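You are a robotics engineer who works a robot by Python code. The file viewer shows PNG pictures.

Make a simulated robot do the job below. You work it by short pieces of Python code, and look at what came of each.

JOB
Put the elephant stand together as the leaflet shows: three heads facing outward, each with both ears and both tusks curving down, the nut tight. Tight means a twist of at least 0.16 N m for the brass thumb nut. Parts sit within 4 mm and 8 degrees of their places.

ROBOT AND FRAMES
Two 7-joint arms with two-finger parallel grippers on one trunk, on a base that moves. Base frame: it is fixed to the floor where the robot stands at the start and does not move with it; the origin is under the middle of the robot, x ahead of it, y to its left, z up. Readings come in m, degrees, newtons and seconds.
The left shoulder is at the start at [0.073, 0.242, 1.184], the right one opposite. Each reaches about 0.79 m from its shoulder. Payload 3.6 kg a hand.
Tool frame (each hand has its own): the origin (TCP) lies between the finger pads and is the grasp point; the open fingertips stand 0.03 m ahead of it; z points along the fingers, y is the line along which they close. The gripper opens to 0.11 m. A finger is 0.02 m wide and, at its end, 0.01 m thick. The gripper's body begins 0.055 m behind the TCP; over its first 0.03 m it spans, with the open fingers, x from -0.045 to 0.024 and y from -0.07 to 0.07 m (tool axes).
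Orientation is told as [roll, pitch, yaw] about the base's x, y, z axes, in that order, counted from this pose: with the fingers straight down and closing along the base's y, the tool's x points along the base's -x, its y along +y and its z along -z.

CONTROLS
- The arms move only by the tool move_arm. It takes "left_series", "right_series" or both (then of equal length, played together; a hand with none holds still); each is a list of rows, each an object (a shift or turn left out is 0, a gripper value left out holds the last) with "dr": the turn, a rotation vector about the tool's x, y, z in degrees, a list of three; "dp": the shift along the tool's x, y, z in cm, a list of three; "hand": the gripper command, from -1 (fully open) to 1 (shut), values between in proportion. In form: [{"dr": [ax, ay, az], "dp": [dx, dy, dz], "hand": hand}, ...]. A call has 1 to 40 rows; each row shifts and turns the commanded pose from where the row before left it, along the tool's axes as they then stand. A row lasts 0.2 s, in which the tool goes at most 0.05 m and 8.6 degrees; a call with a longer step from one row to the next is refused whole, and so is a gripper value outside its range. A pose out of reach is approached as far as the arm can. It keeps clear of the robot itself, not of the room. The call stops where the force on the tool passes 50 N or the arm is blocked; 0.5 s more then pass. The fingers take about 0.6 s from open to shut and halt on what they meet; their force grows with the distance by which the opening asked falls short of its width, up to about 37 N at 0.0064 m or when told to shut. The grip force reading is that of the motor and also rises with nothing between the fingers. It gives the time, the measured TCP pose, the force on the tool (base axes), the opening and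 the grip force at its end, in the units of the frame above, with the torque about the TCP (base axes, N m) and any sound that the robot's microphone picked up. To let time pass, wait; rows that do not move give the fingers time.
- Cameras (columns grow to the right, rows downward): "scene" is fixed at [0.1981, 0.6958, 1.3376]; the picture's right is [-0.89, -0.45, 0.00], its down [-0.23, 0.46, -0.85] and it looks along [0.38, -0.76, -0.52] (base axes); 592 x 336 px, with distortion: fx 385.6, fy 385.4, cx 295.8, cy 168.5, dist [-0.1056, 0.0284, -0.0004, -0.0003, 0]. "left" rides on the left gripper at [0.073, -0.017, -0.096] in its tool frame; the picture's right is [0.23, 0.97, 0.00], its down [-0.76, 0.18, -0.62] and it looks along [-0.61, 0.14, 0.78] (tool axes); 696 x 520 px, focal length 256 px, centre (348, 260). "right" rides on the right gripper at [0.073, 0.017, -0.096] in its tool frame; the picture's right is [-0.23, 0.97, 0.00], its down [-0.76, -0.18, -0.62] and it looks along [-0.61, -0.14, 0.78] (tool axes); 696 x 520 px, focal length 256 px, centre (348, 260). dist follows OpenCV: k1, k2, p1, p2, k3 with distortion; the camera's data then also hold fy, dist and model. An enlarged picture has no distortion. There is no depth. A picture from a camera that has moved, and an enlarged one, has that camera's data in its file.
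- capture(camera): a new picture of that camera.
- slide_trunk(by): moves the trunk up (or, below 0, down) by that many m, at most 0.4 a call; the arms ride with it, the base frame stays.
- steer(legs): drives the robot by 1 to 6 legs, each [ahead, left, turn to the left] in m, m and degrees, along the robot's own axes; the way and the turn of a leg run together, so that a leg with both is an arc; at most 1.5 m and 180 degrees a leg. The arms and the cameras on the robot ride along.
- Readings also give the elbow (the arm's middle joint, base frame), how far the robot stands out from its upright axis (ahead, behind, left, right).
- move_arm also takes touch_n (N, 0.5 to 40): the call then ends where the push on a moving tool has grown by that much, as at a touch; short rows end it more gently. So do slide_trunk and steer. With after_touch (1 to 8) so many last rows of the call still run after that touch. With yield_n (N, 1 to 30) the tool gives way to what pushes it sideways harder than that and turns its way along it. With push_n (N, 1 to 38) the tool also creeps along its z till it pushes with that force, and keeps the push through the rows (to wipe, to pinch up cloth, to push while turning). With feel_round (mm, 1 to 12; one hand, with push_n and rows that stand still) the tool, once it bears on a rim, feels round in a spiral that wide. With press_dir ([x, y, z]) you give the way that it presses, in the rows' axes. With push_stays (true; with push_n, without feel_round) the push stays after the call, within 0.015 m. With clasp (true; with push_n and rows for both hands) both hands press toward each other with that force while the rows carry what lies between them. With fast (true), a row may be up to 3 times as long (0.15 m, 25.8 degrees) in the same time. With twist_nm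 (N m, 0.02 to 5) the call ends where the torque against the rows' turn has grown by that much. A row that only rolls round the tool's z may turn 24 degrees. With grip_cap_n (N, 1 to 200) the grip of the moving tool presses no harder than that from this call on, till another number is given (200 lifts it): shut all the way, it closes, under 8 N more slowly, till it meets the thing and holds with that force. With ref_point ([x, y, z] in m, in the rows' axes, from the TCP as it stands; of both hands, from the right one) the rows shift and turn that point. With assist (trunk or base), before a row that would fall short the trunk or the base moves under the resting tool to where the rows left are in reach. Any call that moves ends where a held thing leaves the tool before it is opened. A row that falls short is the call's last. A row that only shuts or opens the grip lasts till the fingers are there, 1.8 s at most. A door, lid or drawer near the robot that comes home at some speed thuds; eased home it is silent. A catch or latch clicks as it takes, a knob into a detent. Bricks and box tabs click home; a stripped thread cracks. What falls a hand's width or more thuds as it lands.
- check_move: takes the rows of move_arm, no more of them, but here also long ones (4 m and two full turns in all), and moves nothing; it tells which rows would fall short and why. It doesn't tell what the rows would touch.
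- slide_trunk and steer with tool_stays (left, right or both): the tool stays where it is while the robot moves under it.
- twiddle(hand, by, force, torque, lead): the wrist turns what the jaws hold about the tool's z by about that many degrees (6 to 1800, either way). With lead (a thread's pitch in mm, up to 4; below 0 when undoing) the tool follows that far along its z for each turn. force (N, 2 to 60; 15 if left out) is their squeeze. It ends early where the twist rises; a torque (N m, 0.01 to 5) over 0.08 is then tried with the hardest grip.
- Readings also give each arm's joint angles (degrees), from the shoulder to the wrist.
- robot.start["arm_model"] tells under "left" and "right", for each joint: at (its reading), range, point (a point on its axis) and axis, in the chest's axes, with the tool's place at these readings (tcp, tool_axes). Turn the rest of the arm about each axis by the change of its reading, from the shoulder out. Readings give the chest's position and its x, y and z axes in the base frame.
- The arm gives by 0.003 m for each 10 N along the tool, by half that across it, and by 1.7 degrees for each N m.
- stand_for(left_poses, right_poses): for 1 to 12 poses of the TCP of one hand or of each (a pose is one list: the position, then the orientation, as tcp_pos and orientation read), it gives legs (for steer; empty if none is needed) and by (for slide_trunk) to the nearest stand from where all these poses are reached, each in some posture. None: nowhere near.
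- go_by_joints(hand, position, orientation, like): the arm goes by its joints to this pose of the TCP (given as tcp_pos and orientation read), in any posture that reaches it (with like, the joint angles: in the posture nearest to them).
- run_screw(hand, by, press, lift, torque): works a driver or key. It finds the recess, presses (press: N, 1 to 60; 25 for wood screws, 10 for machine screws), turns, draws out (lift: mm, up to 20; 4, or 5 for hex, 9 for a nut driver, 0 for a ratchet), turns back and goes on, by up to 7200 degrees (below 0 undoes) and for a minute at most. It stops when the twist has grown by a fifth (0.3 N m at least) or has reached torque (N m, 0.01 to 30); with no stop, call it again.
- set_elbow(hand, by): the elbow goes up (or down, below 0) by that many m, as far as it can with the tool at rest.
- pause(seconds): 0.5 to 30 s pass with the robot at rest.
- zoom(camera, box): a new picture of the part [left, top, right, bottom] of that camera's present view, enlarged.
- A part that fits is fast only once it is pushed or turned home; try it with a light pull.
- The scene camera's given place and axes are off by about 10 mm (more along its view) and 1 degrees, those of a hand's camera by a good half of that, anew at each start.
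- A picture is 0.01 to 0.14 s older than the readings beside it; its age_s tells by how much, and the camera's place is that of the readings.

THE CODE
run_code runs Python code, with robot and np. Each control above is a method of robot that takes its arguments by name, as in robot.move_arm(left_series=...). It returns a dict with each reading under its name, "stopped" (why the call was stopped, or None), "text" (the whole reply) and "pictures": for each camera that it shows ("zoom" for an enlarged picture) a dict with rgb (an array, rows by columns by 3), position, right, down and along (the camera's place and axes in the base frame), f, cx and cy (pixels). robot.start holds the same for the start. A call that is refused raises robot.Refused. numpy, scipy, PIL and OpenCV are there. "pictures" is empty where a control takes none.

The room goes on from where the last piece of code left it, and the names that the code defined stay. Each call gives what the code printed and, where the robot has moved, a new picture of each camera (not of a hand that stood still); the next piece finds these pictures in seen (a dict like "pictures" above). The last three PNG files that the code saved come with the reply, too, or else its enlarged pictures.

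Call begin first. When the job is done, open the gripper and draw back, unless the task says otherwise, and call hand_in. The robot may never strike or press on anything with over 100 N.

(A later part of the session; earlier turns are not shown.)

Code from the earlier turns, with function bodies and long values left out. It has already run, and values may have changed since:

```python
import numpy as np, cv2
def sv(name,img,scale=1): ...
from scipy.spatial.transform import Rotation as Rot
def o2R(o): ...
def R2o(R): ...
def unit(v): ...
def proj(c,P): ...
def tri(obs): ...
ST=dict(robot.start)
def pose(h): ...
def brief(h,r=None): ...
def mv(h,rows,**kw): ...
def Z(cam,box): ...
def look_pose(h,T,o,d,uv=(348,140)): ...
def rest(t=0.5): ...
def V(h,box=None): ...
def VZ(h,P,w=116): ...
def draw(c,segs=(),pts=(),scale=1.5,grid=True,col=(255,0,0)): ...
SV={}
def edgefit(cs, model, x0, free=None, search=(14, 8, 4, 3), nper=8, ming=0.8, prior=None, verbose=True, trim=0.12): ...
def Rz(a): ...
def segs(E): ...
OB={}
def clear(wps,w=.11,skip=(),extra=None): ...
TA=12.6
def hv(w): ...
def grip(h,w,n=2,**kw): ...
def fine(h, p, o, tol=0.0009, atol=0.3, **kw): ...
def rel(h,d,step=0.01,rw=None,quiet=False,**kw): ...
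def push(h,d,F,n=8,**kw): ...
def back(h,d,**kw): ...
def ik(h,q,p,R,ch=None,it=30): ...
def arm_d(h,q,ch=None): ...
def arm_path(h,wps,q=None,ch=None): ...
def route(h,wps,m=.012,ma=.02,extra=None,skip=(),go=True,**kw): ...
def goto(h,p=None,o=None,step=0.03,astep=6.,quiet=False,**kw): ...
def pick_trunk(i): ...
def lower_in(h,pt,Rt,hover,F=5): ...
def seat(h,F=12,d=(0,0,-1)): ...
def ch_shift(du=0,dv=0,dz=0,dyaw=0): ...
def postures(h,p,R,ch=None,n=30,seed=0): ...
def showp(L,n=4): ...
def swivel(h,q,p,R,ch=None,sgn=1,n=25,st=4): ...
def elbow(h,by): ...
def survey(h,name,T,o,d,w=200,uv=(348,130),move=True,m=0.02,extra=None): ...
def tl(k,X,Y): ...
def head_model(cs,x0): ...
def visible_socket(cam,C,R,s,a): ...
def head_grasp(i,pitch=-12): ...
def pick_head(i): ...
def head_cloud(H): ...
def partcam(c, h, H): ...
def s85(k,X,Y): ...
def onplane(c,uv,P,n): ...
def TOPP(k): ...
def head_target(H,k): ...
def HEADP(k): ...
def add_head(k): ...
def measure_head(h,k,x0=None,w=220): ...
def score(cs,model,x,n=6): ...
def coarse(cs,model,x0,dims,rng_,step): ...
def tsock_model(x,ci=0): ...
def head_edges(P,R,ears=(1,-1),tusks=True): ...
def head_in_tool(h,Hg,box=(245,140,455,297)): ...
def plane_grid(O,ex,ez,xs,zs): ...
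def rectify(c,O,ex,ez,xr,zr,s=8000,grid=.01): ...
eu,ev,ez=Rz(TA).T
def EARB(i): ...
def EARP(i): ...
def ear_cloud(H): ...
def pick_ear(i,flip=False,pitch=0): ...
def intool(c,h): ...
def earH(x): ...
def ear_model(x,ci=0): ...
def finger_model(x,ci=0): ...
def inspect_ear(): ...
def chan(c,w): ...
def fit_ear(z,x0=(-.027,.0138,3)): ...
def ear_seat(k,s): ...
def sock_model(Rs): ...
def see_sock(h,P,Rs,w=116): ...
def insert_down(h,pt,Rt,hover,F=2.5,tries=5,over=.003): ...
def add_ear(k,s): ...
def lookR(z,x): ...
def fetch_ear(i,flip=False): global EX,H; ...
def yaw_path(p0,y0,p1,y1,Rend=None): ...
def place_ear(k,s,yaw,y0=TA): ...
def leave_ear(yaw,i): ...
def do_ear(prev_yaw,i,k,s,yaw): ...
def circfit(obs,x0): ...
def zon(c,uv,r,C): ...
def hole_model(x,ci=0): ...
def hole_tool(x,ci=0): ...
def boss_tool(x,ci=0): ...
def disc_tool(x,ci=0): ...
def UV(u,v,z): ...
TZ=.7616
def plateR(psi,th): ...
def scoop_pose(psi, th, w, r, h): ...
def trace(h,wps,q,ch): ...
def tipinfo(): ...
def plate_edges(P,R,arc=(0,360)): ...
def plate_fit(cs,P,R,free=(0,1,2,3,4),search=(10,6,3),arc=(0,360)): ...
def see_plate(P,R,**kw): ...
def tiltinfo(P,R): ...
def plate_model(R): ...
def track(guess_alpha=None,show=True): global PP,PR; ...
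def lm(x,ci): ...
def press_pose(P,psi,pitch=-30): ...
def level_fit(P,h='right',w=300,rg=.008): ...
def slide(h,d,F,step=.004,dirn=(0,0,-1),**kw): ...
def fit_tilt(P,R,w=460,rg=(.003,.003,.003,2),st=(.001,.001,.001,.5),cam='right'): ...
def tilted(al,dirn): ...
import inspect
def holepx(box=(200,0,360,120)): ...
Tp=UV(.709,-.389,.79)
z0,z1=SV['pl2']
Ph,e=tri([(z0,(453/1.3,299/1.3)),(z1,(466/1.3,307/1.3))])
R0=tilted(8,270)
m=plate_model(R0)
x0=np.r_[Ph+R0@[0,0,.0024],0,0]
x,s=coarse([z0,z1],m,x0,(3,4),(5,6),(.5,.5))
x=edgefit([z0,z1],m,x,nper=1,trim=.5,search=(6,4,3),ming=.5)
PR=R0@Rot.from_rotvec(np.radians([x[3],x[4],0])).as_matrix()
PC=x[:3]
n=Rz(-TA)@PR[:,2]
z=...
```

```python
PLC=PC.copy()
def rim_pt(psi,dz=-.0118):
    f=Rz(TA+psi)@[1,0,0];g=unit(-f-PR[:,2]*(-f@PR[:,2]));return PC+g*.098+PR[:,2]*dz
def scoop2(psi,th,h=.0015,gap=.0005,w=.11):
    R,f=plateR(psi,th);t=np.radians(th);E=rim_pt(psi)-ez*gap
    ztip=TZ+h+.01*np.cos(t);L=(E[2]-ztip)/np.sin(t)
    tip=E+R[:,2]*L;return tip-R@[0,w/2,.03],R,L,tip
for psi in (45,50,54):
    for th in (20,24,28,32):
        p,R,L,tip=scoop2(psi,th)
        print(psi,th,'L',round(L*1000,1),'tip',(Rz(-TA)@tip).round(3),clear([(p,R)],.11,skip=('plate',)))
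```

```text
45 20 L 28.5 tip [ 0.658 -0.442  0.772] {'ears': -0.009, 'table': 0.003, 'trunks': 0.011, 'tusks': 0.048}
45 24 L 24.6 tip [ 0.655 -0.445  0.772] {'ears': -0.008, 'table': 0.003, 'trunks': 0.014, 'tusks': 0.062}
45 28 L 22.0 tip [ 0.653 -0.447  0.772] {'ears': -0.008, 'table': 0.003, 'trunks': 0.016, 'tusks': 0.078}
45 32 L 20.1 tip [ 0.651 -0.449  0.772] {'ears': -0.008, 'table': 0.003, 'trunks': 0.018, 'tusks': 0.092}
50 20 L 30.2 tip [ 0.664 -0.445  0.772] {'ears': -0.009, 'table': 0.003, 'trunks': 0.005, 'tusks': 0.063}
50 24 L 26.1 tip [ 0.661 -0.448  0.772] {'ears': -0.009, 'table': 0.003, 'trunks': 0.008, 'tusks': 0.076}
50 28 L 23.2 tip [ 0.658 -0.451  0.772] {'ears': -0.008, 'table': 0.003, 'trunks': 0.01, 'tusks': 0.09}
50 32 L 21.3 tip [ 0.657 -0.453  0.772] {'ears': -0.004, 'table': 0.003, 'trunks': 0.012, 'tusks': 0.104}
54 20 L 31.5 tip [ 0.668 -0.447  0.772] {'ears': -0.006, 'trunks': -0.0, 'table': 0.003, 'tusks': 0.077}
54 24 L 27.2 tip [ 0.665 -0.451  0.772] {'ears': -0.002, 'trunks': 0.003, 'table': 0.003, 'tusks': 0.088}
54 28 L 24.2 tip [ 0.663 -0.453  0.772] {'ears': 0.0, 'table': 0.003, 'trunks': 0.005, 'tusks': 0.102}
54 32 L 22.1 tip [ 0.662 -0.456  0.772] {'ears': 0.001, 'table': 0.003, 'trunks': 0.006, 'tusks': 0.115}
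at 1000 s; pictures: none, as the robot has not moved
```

```python
def scoop3(psi,psif,th,h=.0015,gap=.0005,w=.11):
    R,f=plateR(psif,th);t=np.radians(th);E=rim_pt(psi)-ez*gap
    ztip=TZ+h+.01*np.cos(t);L=(E[2]-ztip)/np.sin(t)
    tip=E+R[:,2]*L;return tip-R@[0,w/2,.03],R,L,tip
res=[]
for psi in (40,44,48,52,55):
  for dl in (0,6,12,18):
    for th in (20,24,28,32,36):
        p,R,L,tip=scoop3(psi,psi+dl,th)
        c=clear([(p,R)],.11,skip=('plate','table'))
        if c.get('ears',1)>=.005 and c.get('trunks',1)>=.003: res.append((round(L*1000,1),psi,dl,th,c))
for r in sorted(res,key=lambda a:-a[0])[:25]: print(r)
```

```text
(np.float64(31.8), 55, 18, 20, {'trunks': 0.006, 'ears': 0.009, 'H1': 0.12, 'tusks': 0.13})
(np.float64(27.4), 55, 12, 24, {'ears': 0.005, 'trunks': 0.005, 'tusks': 0.122, 'H1': 0.125})
(np.float64(27.4), 55, 18, 24, {'trunks': 0.007, 'ears': 0.01, 'H1': 0.119, 'T1': 0.137})
(np.float64(24.4), 55, 6, 28, {'trunks': 0.005, 'ears': 0.006, 'tusks': 0.118, 'H1': 0.131})
(np.float64(24.4), 55, 12, 28, {'trunks': 0.006, 'ears': 0.009, 'H1': 0.124, 'tusks': 0.132})
(np.float64(24.4), 55, 18, 28, {'trunks': 0.008, 'ears': 0.014, 'H1': 0.118, 'T1': 0.135})
(np.float64(23.7), 52, 18, 28, {'ears': 0.008, 'trunks': 0.012, 'H1': 0.117, 'T1': 0.133})
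(np.float64(22.3), 55, 6, 32, {'trunks': 0.006, 'ears': 0.01, 'tusks': 0.129, 'H1': 0.13})
(np.float64(22.3), 55, 12, 32, {'trunks': 0.007, 'ears': 0.013, 'H1': 0.124, 'tusks': 0.14})
(np.float64(22.3), 55, 18, 32, {'trunks': 0.009, 'ears': 0.017, 'H1': 0.117, 'T1': 0.133})
(np.float64(21.7), 52, 12, 32, {'ears': 0.008, 'trunks': 0.011, 'H1': 0.122, 'tusks': 0.131})
(np.float64(21.7), 52, 18, 32, {'ears': 0.011, 'trunks': 0.012, 'H1': 0.116, 'T1': 0.132})
(np.float64(20.7), 55, 0, 36, {'trunks': 0.006, 'ears': 0.008, 'tusks': 0.129, 'H1': 0.13})
(np.float64(20.7), 55, 6, 36, {'trunks': 0.007, 'ears': 0.014, 'H1': 0.129, 'tusks': 0.136})
(np.float64(20.7), 55, 12, 36, {'trunks': 0.008, 'ears': 0.017, 'H1': 0.122, 'T1': 0.139})
(np.float64(20.7), 55, 18, 36, {'trunks': 0.01, 'ears': 0.02, 'H1': 0.116, 'T1': 0.131})
(np.float64(20.2), 52, 6, 36, {'ears': 0.007, 'trunks': 0.011, 'H1': 0.127, 'tusks': 0.129})
(np.float64(20.2), 52, 12, 36, {'ears': 0.012, 'trunks': 0.012, 'H1': 0.121, 'tusks': 0.134})
(np.float64(20.2), 52, 18, 36, {'trunks': 0.013, 'ears': 0.014, 'H1': 0.115, 'T1': 0.13})
(np.float64(19.4), 48, 18, 36, {'ears': 0.008, 'trunks': 0.018, 'H1': 0.113, 'T1': 0.129})
at 1000 s; pictures: none, as the robot has not moved
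```

```python
grip('right',.11)
p,R,L,tip=scoop3(55,68,26,h=.002);f=plateR(68,26)[1];print(L)
pre=p-R[:,2]*.035
route('right',[(pre+ez*.06,R),(pre,R),(p,R)],skip=('plate',),go=False)
print(clear([(pre+ez*.06,R),(pre,R)],.11))
print(clear([(pre,R),(p,R)],.11,skip=('plate',)))
```

```text
right p [ 0.6903 -0.3246  0.9074] o [-49.9, -0.4, 152.5] F [0.7, 0.2, 0.3] T [-0.03, 0.0, 0.0] w 0.11 g 0.2 stop: None
0.024632967975135575
{'table': -0.023, 'trunks': -0.011, 'ears': 0.008, 'T1': 0.059} ({'ears': 0.047, 'cab': 0.062, 'trunks': 0.113}, array([  95.,   77., -144.,   99.,   47.,   35.,  -87.]), np.float64(0.0001)) right hand would fall short: row 8, 9, 10, 11 (row 8: joint 6 at its end (1 is at the shoulder); short by 0.004 m and 15.0 degrees; the last pose is in reach with the trunk moved by -0.05 m; with assist the robot looks for a place from which the rows are in reach)
{'ears': 0.008, 'plate': 0.008, 'trunks': 0.019, 'table': 0.019}
{'table': 0.004, 'trunks': 0.006, 'ears': 0.008, 'H1': 0.124}
at 1001 s; pictures: scene, right
```

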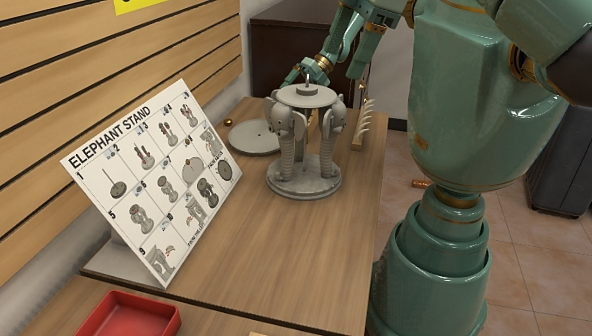

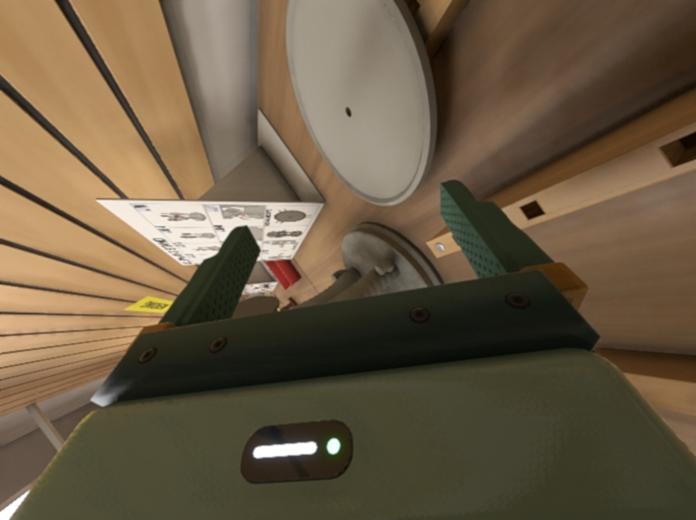

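```python
print([j['range'] for j in robot.start['arm_model']['right']['joints']] if 'joints' in robot.start['arm_model']['right'] else robot.start['arm_model']['right'])
print(pose('right'),pre,R2o(R));print(clear([pose('right'),(pre+ez*.06,R)],.11));print(ST['right_joint angles'])
```

```text
{'at': [70.38, 85.23, -36.61, 115.49, 161.65, -150.62, 93.44], 'range': [[-66.0, 170.0], [-23.0, 147.0], [-147.0, 147.0], [2.0, 144.0], [-164.0, 164.0], [-164.0, 164.0], [-172.0, 172.0]], 'point': [[0.0194, -0.1734, 0.0002], [0.0194, -0.2415, 0.0003], [0.0267, -0.3347, -0.0023], [0.068, -0.5509, 0.0079], [0.1464, -0.5329, 0.0615], [0.2863, -0.4401, 0.1623], [0.2945, -0.4402, 0.1079]], 'axis': [[0.0, -1.0, 0.0002], [-0.3353, -0.0002, -0.9421], [0.0783, -0.9965, -0.0277], [-0.5536, -0.0666, 0.8301], [0.7147, 0.4737, 0.5146], [0.929, 0.0522, -0.3663], [0.1485, -0.001, -0.9889]], 'slides': [False, False, False, False, False, False, False], 'tcp': [0.3145, -0.4403, -0.0256], 'tool_axes': [[-0.9889, -0.0008, -0.1485], [-0.0007, 1.0, -0.0011], [0.1485, -0.001, -0.9889]]}
(array([ 0.6903, -0.3246,  0.9074]), array([[-0.0518,  0.9315, -0.3599],
       [-0.5548, -0.3265, -0.7652],
       [-0.8304,  0.16  ,  0.5337]])) [ 0.7372 -0.3301  0.8505] [ 160.5813   53.8623 -120.8879]
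{'plate': -0.025, 'table': -0.023, 'trunks': -0.011, 'ears': 0.022}
[65.9, 99.1, -99.1, 132.8, 9.9, -19.1, -15.9]
at 1001 s; pictures: none, as the robot has not moved
```

```python
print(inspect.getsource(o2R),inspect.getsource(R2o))
R0=np.diag([-1.,1,-1])
import types,builtins
def gnames(co):
    import dis
    s={i.argval for i in dis.get_instructions(co) if i.opname=='LOAD_GLOBAL'}
    for c in co.co_consts:
        if isinstance(c,types.CodeType): s|=gnames(c)
    return s
use={}
for k,v in list(globals().items()):
    if isinstance(v,types.FunctionType) and v.__globals__ is globals():
        for g in gnames(v.__code__):
            if not hasattr(builtins,g) and not callable(globals().get(g)) and not isinstance(globals().get(g),types.ModuleType): use.setdefault(g,[]).append(k)
print({k:v[:3] for k,v in use.items()})
print(pose('right'),V('right')['tcp'])
```

```text
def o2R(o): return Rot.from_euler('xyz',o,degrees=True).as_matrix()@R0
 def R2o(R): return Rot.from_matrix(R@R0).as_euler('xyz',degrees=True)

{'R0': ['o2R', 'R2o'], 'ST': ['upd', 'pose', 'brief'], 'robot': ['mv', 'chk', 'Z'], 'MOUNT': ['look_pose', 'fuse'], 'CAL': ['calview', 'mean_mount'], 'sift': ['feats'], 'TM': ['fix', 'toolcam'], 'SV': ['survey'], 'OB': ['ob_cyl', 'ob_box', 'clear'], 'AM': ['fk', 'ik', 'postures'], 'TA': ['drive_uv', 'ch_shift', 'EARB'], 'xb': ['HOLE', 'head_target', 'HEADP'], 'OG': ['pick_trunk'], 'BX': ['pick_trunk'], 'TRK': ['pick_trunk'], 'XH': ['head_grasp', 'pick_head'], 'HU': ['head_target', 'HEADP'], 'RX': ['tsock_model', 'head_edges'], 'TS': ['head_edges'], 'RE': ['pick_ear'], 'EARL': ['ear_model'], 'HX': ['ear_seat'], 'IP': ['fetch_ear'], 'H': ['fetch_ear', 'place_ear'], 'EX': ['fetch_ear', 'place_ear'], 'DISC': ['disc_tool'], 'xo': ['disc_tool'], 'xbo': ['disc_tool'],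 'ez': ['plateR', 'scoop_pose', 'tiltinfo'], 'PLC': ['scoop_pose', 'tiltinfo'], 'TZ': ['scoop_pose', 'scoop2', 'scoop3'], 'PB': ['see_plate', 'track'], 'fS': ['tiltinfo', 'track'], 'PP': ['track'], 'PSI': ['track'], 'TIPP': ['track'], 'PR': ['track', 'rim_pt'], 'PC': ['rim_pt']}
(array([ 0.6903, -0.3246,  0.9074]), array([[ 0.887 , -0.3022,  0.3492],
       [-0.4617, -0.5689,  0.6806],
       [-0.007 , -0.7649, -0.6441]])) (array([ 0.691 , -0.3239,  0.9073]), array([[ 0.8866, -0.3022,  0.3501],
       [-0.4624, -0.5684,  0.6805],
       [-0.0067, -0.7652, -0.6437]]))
at 1001 s; pictures: none, as the robot has not moved
```

```python
pS,RS,LS,tipS=scoop3(55,68,26,h=.002);fS=plateR(68,26)[1]
preS=pS-RS[:,2]*.035
route('right',[(preS+ez*.06,RS)],go=False)
route('right',[(preS+ez*.06,RS),(preS,RS),(pS,RS),(pS+ez*.06,RS),(pS+ez*.2,RS)],skip=('plate',),go=False)
```

```text
{'ears': 0.014, 'plate': 0.031, 'trunks': 0.059, 'table': 0.078} ({'cab': 0.062, 'ears': 0.12, 'tusks': 0.159}, array([ 109.,   98., -138.,  110.,   -6.,   25.,  -34.]), np.float64(0.0)) every row is in reach
{'table': 0.004, 'trunks': 0.006, 'ears': 0.008, 'tusks': 0.104} ({'ears': 0.047, 'cab': 0.062, 'trunks': 0.113}, array([ 88., 102., -95., 121., -47.,  27.,  19.]), np.float64(0.0002)) every row is in reach
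at 1001 s; pictures: scene
```

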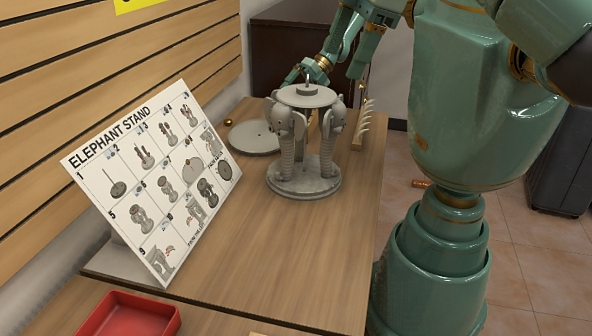

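```python
route('right',[(preS+ez*.06,RS)],m=.01)
print(ST['right_elbow'] if 'right_elbow' in ST else [k for k in ST])
route('right',[(preS+ez*.01,RS)],m=.005,step=.01,touch_n=5)
rest(.5);c=V('right')
m_=plate_edges(PC,PR)
ear=[];C,Rb,hf=OB['ears'][1:]
def boxsegs(key):
    C,Rb,hf=OB[key][1:];S=[]
    import itertools
    P={s:C+Rb@(hf*np.array(s)) for s in itertools.product((-1,1),repeat=3)}
    for a in P:
        for b in P:
            if a<b and sum(i!=j for i,j in zip(a,b))==1: S.append(np.linspace(P[a],P[b],30))
    return S
def front(c,S): 
    out=[]
    for s in S:
        s=np.array(s);k=(s-c['position'])@c['along']>.02
        if k.sum()>1: out.append(s[k])
    return out
sv('a.png',draw(c,front(c,segs(m_)+boxsegs('ears')+boxsegs('trunks')),scale=1.5,grid=False))
sv('c.png',Z('scene',(200,40,400,200))['rgb'],1.5)
```

```text
right at [ 0.7368 -0.3301  0.9087] [-64.0, 0.4, 170.8] q [95.9, 96.9, -126.2, 110.8, 0.0, 24.6, -39.9] arm cab 0.065 hand {'ears': 0.014, 'plate': 0.031, 'trunks': 0.059, 'table': 0.078}
[0.5646, -0.6796, 1.1659]
right at [ 0.738  -0.3281  0.8604] [-63.7, -0.1, 170.3] q [94.2, 88.0, -136.0, 103.7, 27.9, 30.0, -70.0] arm cab 0.07 hand {'plate': 0.008, 'ears': 0.014, 'trunks': 0.021, 'table': 0.029}
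at 1005 s; pictures: scene, right, a.png, c.png
```

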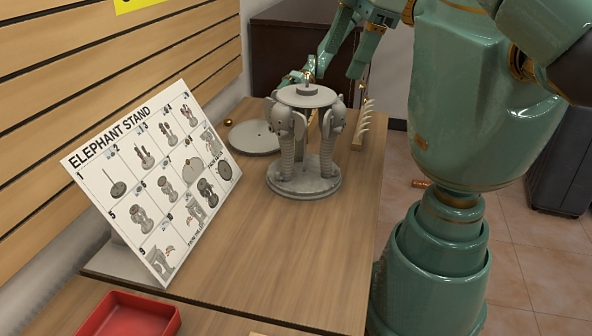

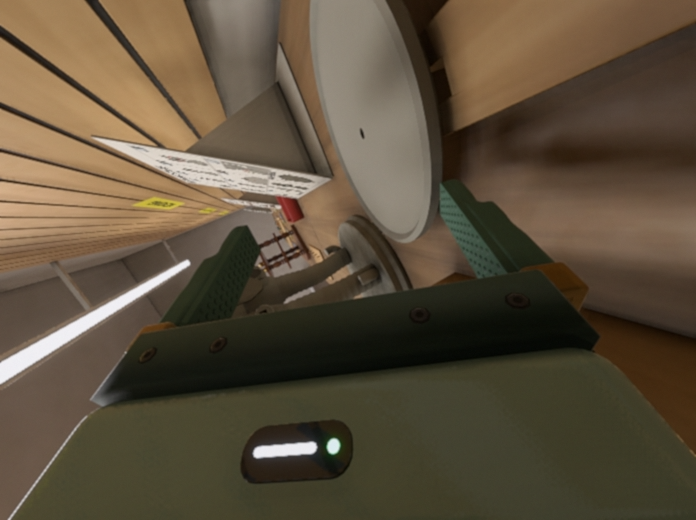

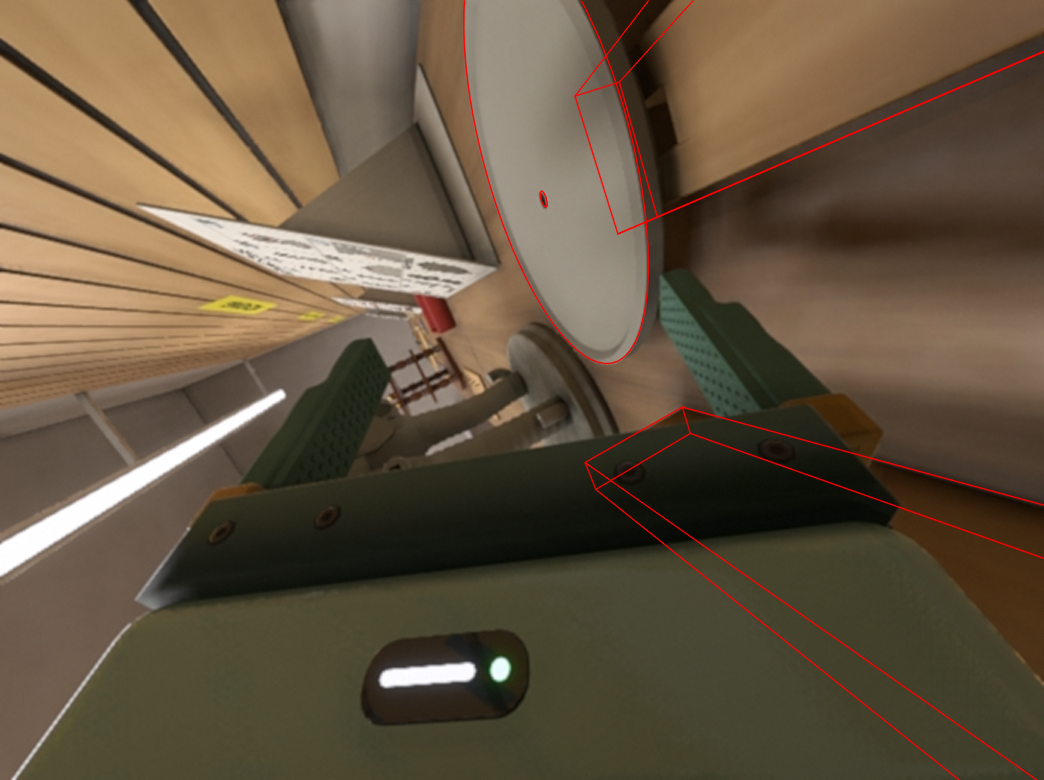

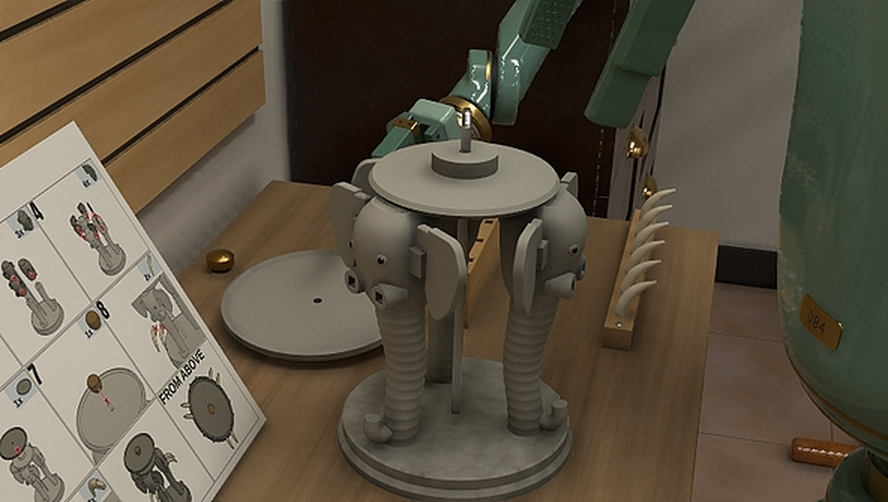

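```python
def hole_on(z0_=None,P=None,R_=None):
    z=VZ('right',PC,116);m=plate_model(PR)
    g=cv2.GaussianBlur(z['rgb'].mean(2).astype(np.float32),(0,0),1.5);bg=cv2.medianBlur(g.astype(np.uint8),101).astype(np.float32)
    mk=((bg-g)>14).astype(np.uint8);n,lab,st,ce=cv2.connectedComponentsWithStats(mk)
    q=proj(z,PC-PR[:,2]*.0024);ks=[k for k in range(1,n) if 80<st[k,4]<6000];k=min(ks,key=lambda k:np.linalg.norm(ce[k]-q))
    return ce[k]-q
goto('right',pS-fS*.028+ez*.003,RS,step=.005,touch_n=4);rest(.5);print(hole_on())
fine('right',pS-fS*.014,RS,tol=.0008);rest(.5);print(hole_on(),ST['right_wrist_force'],(V('right')['tcp'][0]-pS)*1000)
sv('a.png',draw(V('right',(300,60,560,260)),scale=1.3,grid=False))
```

```text
right p [ 0.7377 -0.3276  0.8378] o [-63.8, 0.0, 170.9] F [-0.3, 0.5, -0.8] T [0.02, -0.01, 0.0] w 0.11 g 0.0 stop: None
[0.0841 5.1338]
fine err mm [-0.4444  0.5695  0.3182] deg [-0.04 -0.35  0.1 ]
[-1.9604 13.4091] [-0.1, -0.8, -0.4] [ -2.9949 -12.5746   0.9253]
at 1011 s; pictures: scene, right, a.png
```

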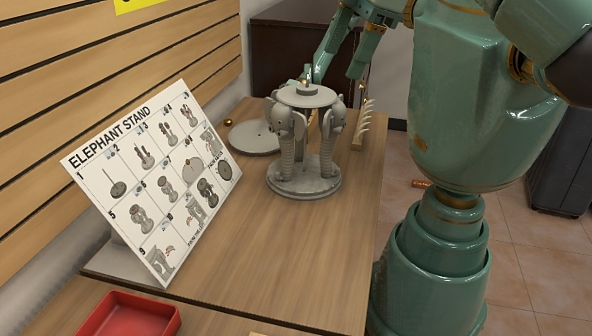

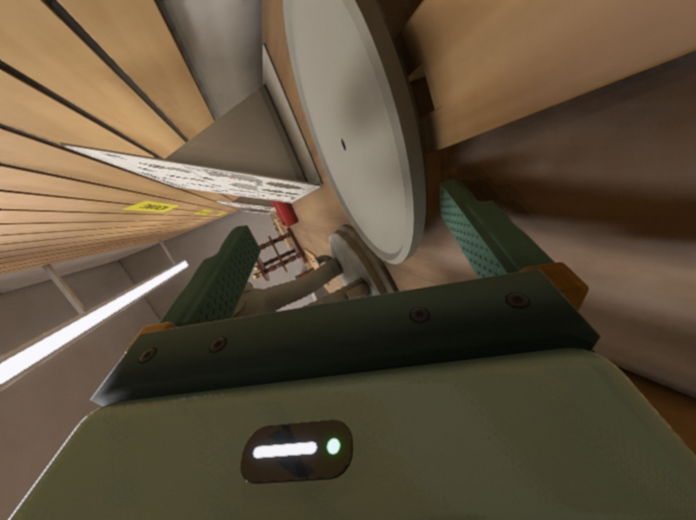

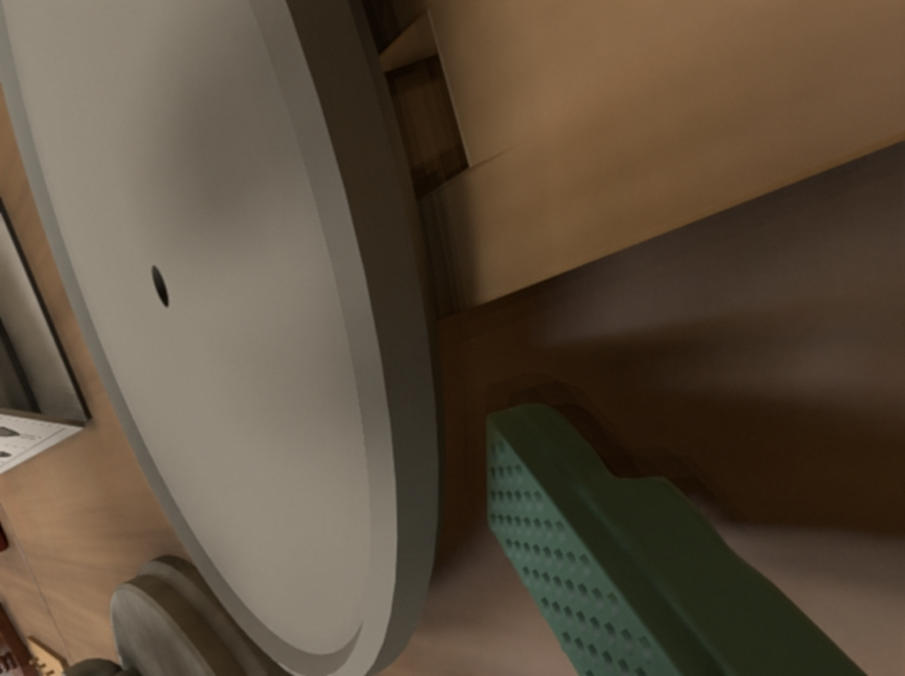

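```python
def sc_hole(box=(230,112,300,152),q=None):
    z=Z('scene',box);g=cv2.GaussianBlur(z['rgb'].mean(2).astype(np.float32),(0,0),1.5);bg=cv2.medianBlur(g.astype(np.uint8),61).astype(np.float32)
    mk=((bg-g)>20).astype(np.uint8);n,lab,st,ce=cv2.connectedComponentsWithStats(mk)
    q=np.array([340,180]) if q is None else q;ks=[k for k in range(1,n) if 60<st[k,4]<1500];k=min(ks,key=lambda k:np.linalg.norm(ce[k]-q));return ce[k],z
q0,z=sc_hole();print(q0);sv('s0.png',z['rgb'])
for d in (-.008,-.004,0,.004,.008):
    goto('right',pS+fS*d-ez*.0005,RS,step=.002,touch_n=4,quiet=True);rest(.5)
    q,z=sc_hole(q=q0);e=(V('right')['tcp'][0]-pS)*1000;print(d,(q-q0).round(1),ST['right_wrist_force'],'fwd',round(e@fS,1),'up',round(e[2],1))
    if np.linalg.norm(q-q0)>1.5: break
sv('a.png',draw(V('right',(300,60,560,260)),scale=1.3,grid=False))
```

```text
[355.8439 162.314 ]
-0.008 [-0.1 -0.3] [-0.2, -0.7, 0.5] fwd -9.0 up -0.7
-0.004 [-0.3 -0.3] [0.3, 0.0, 0.2] fwd -4.2 up -0.7
0 [-0.7 -0.6] [-0.1, -0.4, 0.0] fwd -0.8 up -0.8
0.004 [-0.5 -0.5] [0.6, 0.1, 0.4] fwd 5.4 up -2.0
0.008 [-1.  -1.2] [0.0, -0.8, -0.8] fwd 8.1 up 1.8
at 1018 s; pictures: scene, right, s0.png, a.png
```

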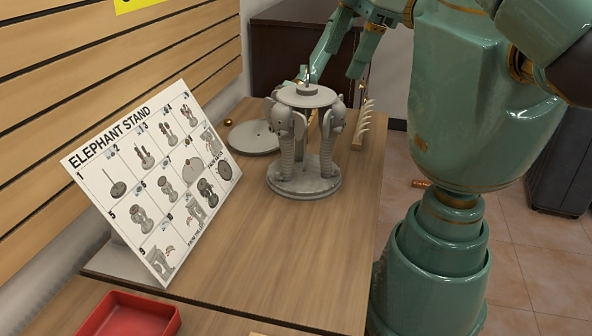

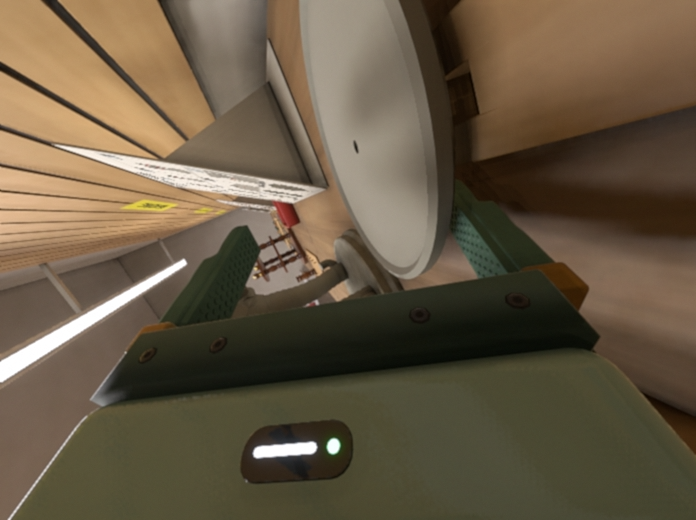

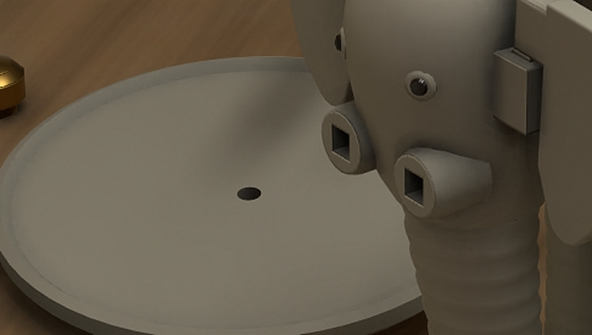

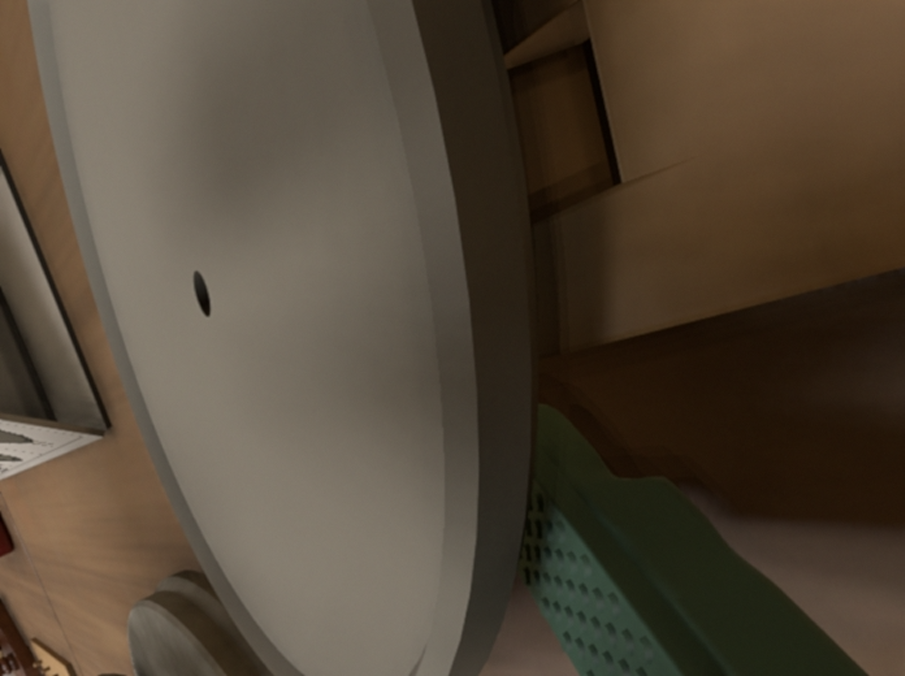

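```python
q,z=sc_hole(q=np.array([249,193]));print(q);sv('s0.png',z['rgb'])
c=V('right');sv('a.png',draw(c,segs(plate_edges(PC,PR)),scale=1.5,grid=False))
p,R=c['tcp'];print('rim lower edge in tool',R.T@(rim_pt(55)-p),'rim top',R.T@(rim_pt(55,0)-p), 'tip z',(p+R@[0,.065,.03])[2]-TZ)
```

```text
[243.2877 192.814 ]
rim lower edge in tool [-0.0009  0.0597 -0.0013] rim top [-0.0014  0.0487 -0.0055] tip z 0.0038030119638595705
at 1018 s; pictures: s0.png, a.png
```

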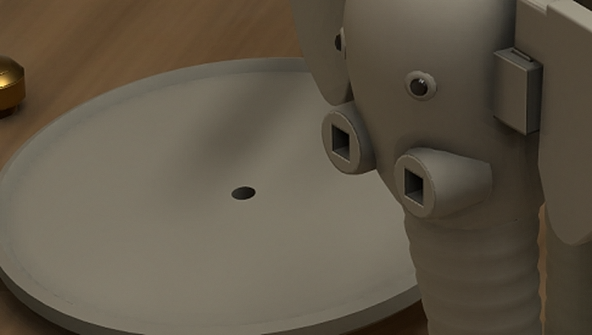

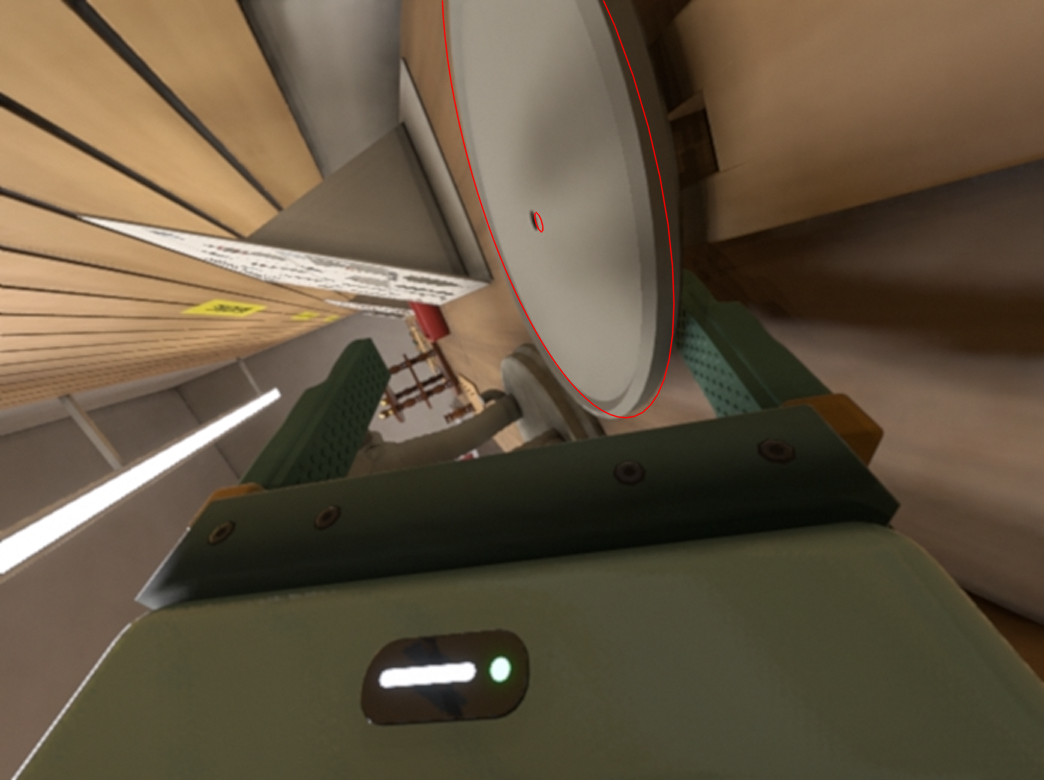

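```python
f55=Rz(TA+58)@[1,0,0]
pS1=V('right')['tcp'][0]
E0=pS1+RS@[0,.055,.003]
def lift_to(dz,df,w1,n=8):
    p0,Ra=pose('right');w0=ST['right_gripper_width']
    p1=E0+ez*dz+f55*df-RS@[0,w1/2,.003]
    print(clear([(p0,RS),(p1,RS)],w1,skip=('plate',)))
    d=Ra.T@(p1-p0)/n*100
    rows=[{'dp':[float(a) for a in d],'hand':hv(w0+(w1-w0)*(i+1)/n)} for i in range(n)]+[{}]*2
    mv('right',rows,grip_cap_n=200);rest(.5);brief('right')
lift_to(.028,.005,.066)
sv('a.png',draw(V('right'),scale=1.3,grid=False));sv('c.png',Z('scene',(200,80,350,180))['rgb'],1.3)
```

```text
{'trunks': 0.002, 'ears': 0.011, 'table': 0.024, 'H1': 0.131}
right p [ 0.7446 -0.2945  0.8447] o [-64.0, -0.3, 170.7] F [0.5, -0.3, -2.3] T [0.02, 0.01, 0.0] w 0.0668 g 0.4 stop: None
at 1021 s; pictures: scene, right, a.png, c.png
```

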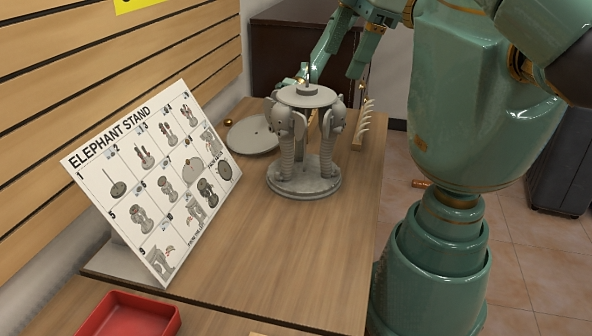

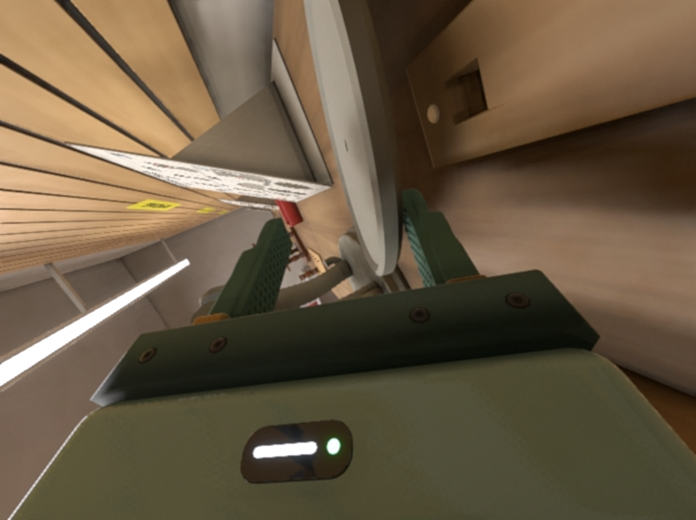

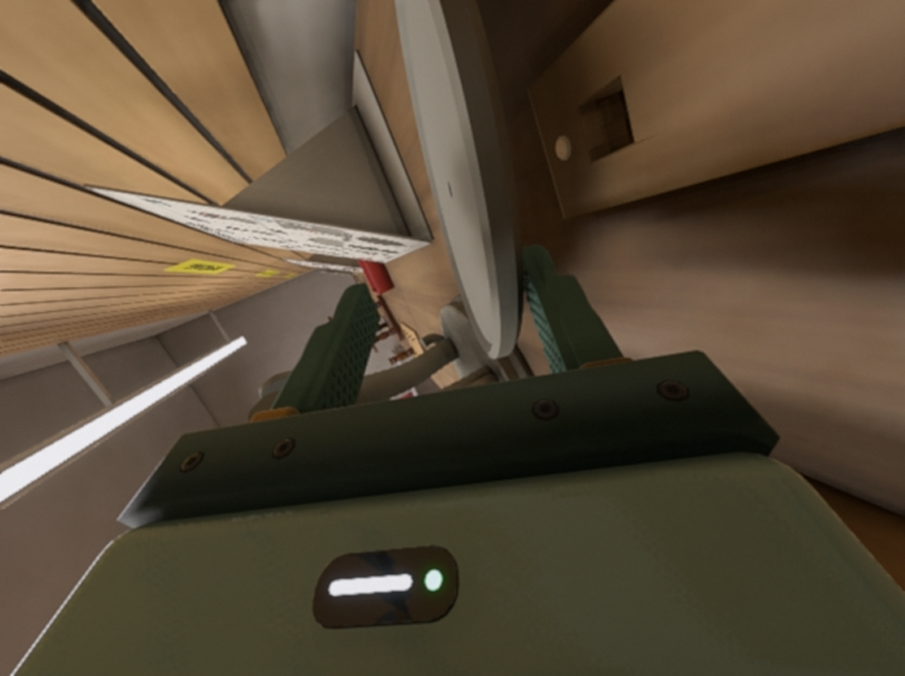

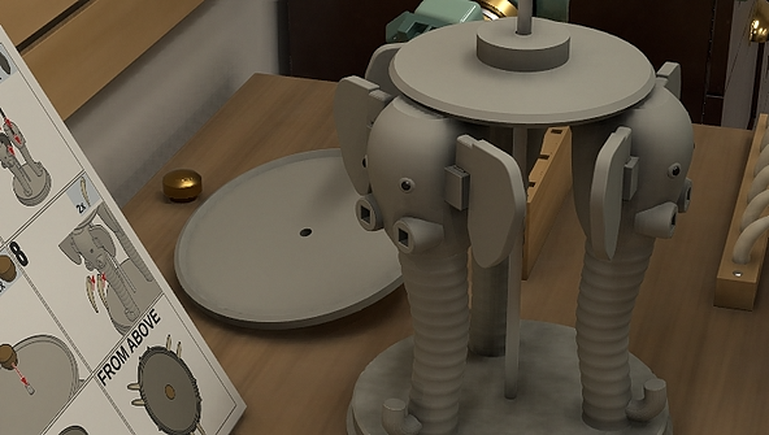

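```python
lift_to(.052,.014,.028)
c=V('right',(230,60,470,300));sv('a.png',draw(c,scale=1.4,grid=True));sv('c.png',Z('scene',(200,80,350,180))['rgb'],1.3)
```

```text
{'ears': 0.016, 'trunks': 0.028, 'table': 0.046, 'tusks': 0.137}
right p [ 0.7472 -0.296   0.8521] o [-63.8, -0.2, 170.7] F [0.0, 0.4, -2.2] T [0.0, 0.04, 0.0] w 0.0282 g 1.4 stop: None
at 1025 s; pictures: scene, right, a.png, c.png
```

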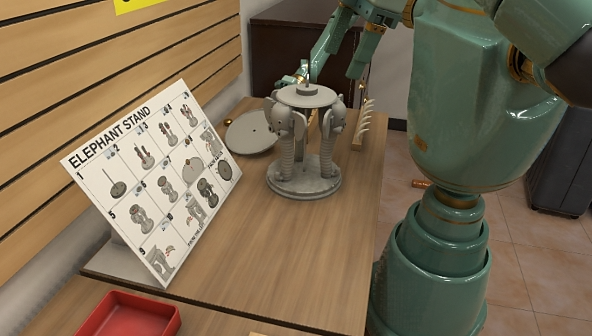

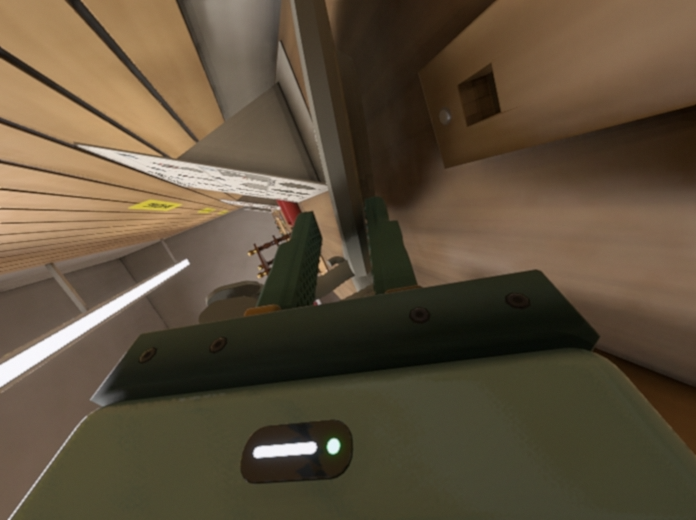

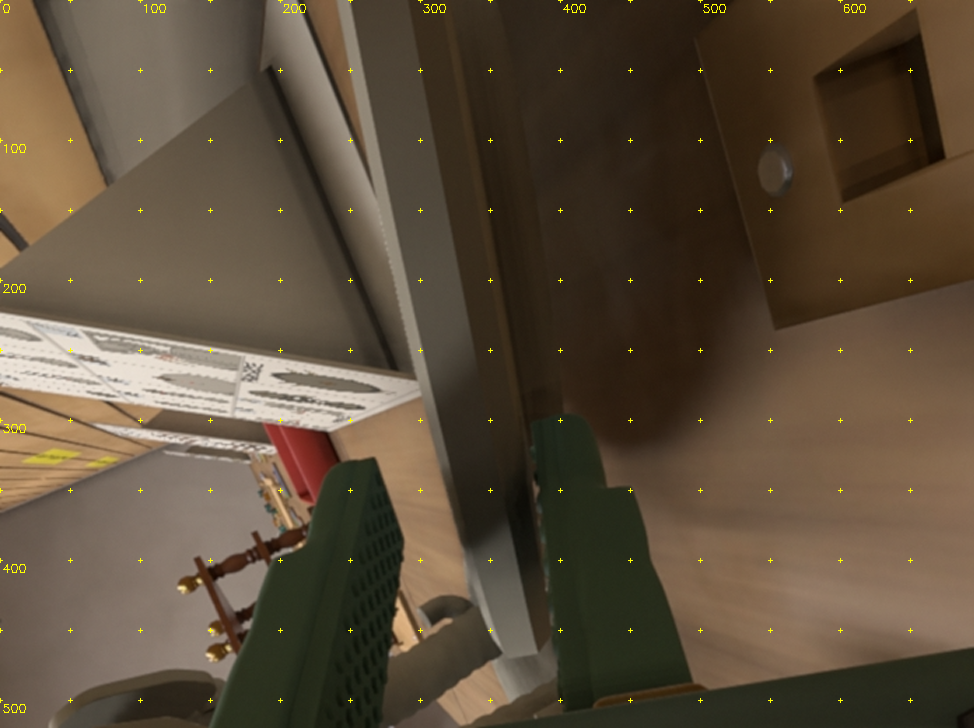

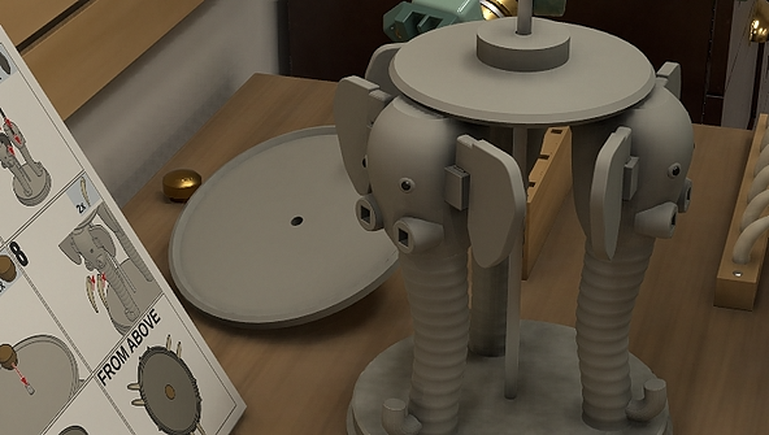

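```python
mv('right',[{'hand':hv(.022)},{'hand':hv(.017)},{}]);brief('right')
mv('right',[{'hand':hv(.012)},{},{}]);brief('right')
mv('right',[{'hand':1},{},{}]);rest(.5);brief('right')
c=V('right',(230,60,470,300));sv('a.png',draw(c,scale=1.4,grid=True));sv('c.png',Z('scene',(200,80,350,180))['rgb'],1.3)
```

```text
right p [ 0.7472 -0.2962  0.8522] o [-64.0, -0.1, 170.7] F [-0.3, 0.2, -1.6] T [-0.03, 0.01, 0.0] w 0.0178 g 1.2 stop: None
right p [ 0.7468 -0.2964  0.8521] o [-64.0, -0.2, 170.7] F [-0.5, -0.3, -2.5] T [-0.04, 0.0, 0.01] w 0.0119 g 1.2 stop: None
right p [ 0.7472 -0.2963  0.8521] o [-63.9, -0.3, 170.7] F [-0.2, -0.9, -0.5] T [0.03, 0.05, -0.02] w 0.01 g 37.3 stop: None
at 1029 s; pictures: scene, right, a.png, c.png
```

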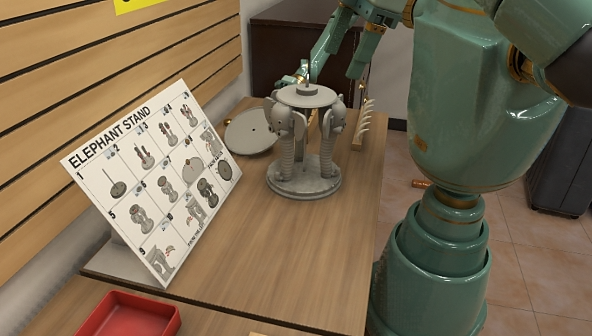

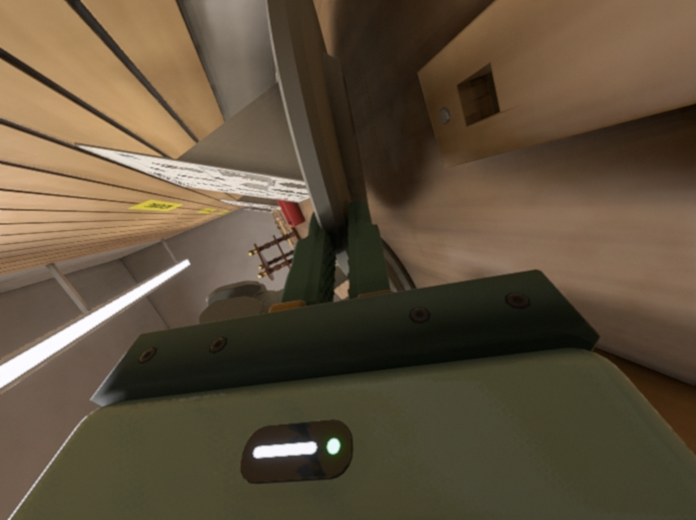

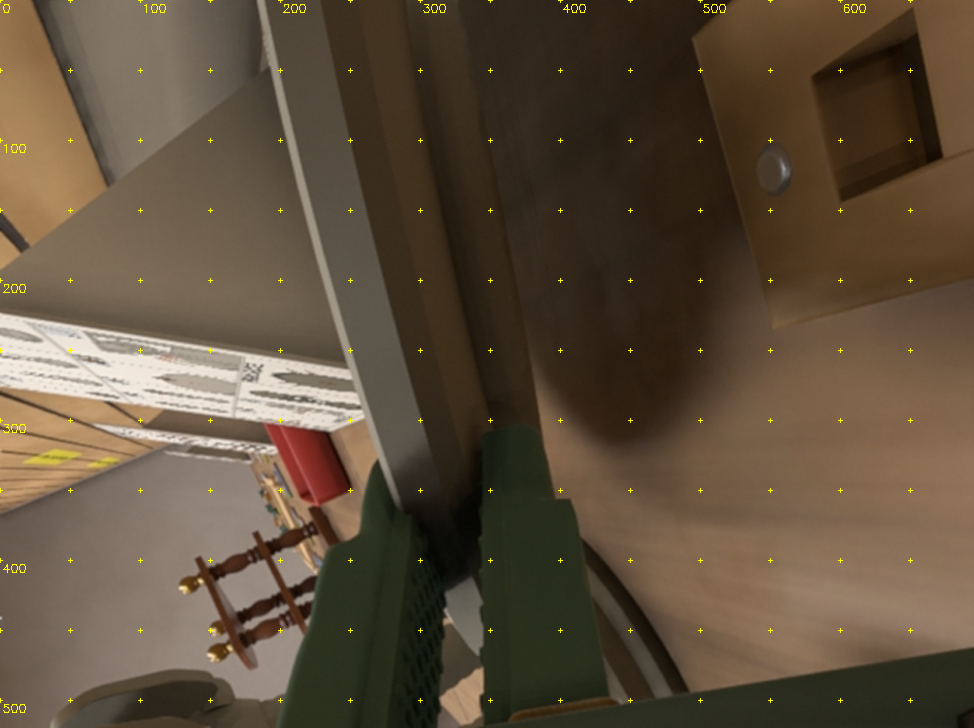

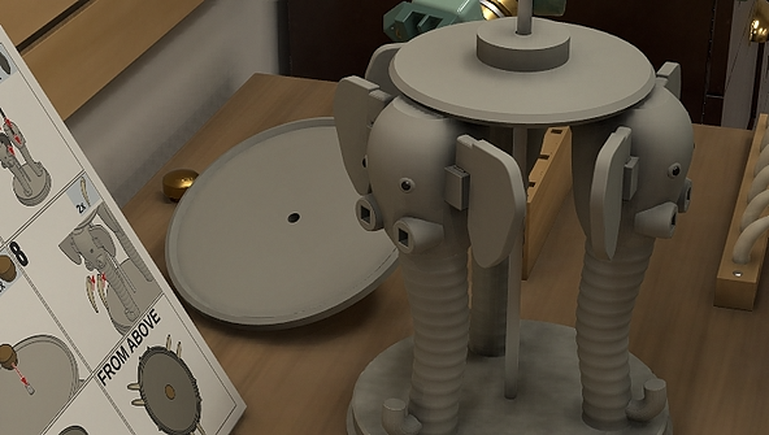

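```python
rel('right',[0,0,.015],step=.003);rest(1);brief('right')
c=V('right',(230,60,470,300));sv('a.png',draw(c,scale=1.4,grid=True));sv('c.png',Z('scene',(200,80,350,180))['rgb'],1.3)
rest(3);brief('right');c_=V('right',(230,60,470,300));print(np.abs(c_['rgb'].astype(int)-c['rgb']).mean())
```

```text
right p [ 0.7458 -0.2962  0.8688] o [-64.0, 0.0, 170.5] F [0.2, 0.4, -4.2] T [-0.42, 0.18, 0.01] w 0.01 g 37.2 stop: None
right p [ 0.7457 -0.2963  0.8687] o [-64.0, 0.0, 170.5] F [0.1, 0.8, -4.2] T [-0.42, 0.19, 0.01] w 0.01 g 37.1 stop: None
right p [ 0.7458 -0.2963  0.8687] o [-64.0, 0.0, 170.5] F [0.5, -0.4, -5.1] T [-0.43, 0.22, -0.02] w 0.01 g 36.6 stop: None
0.9550674182139699
at 1035 s; pictures: scene, right, a.png, c.png
```

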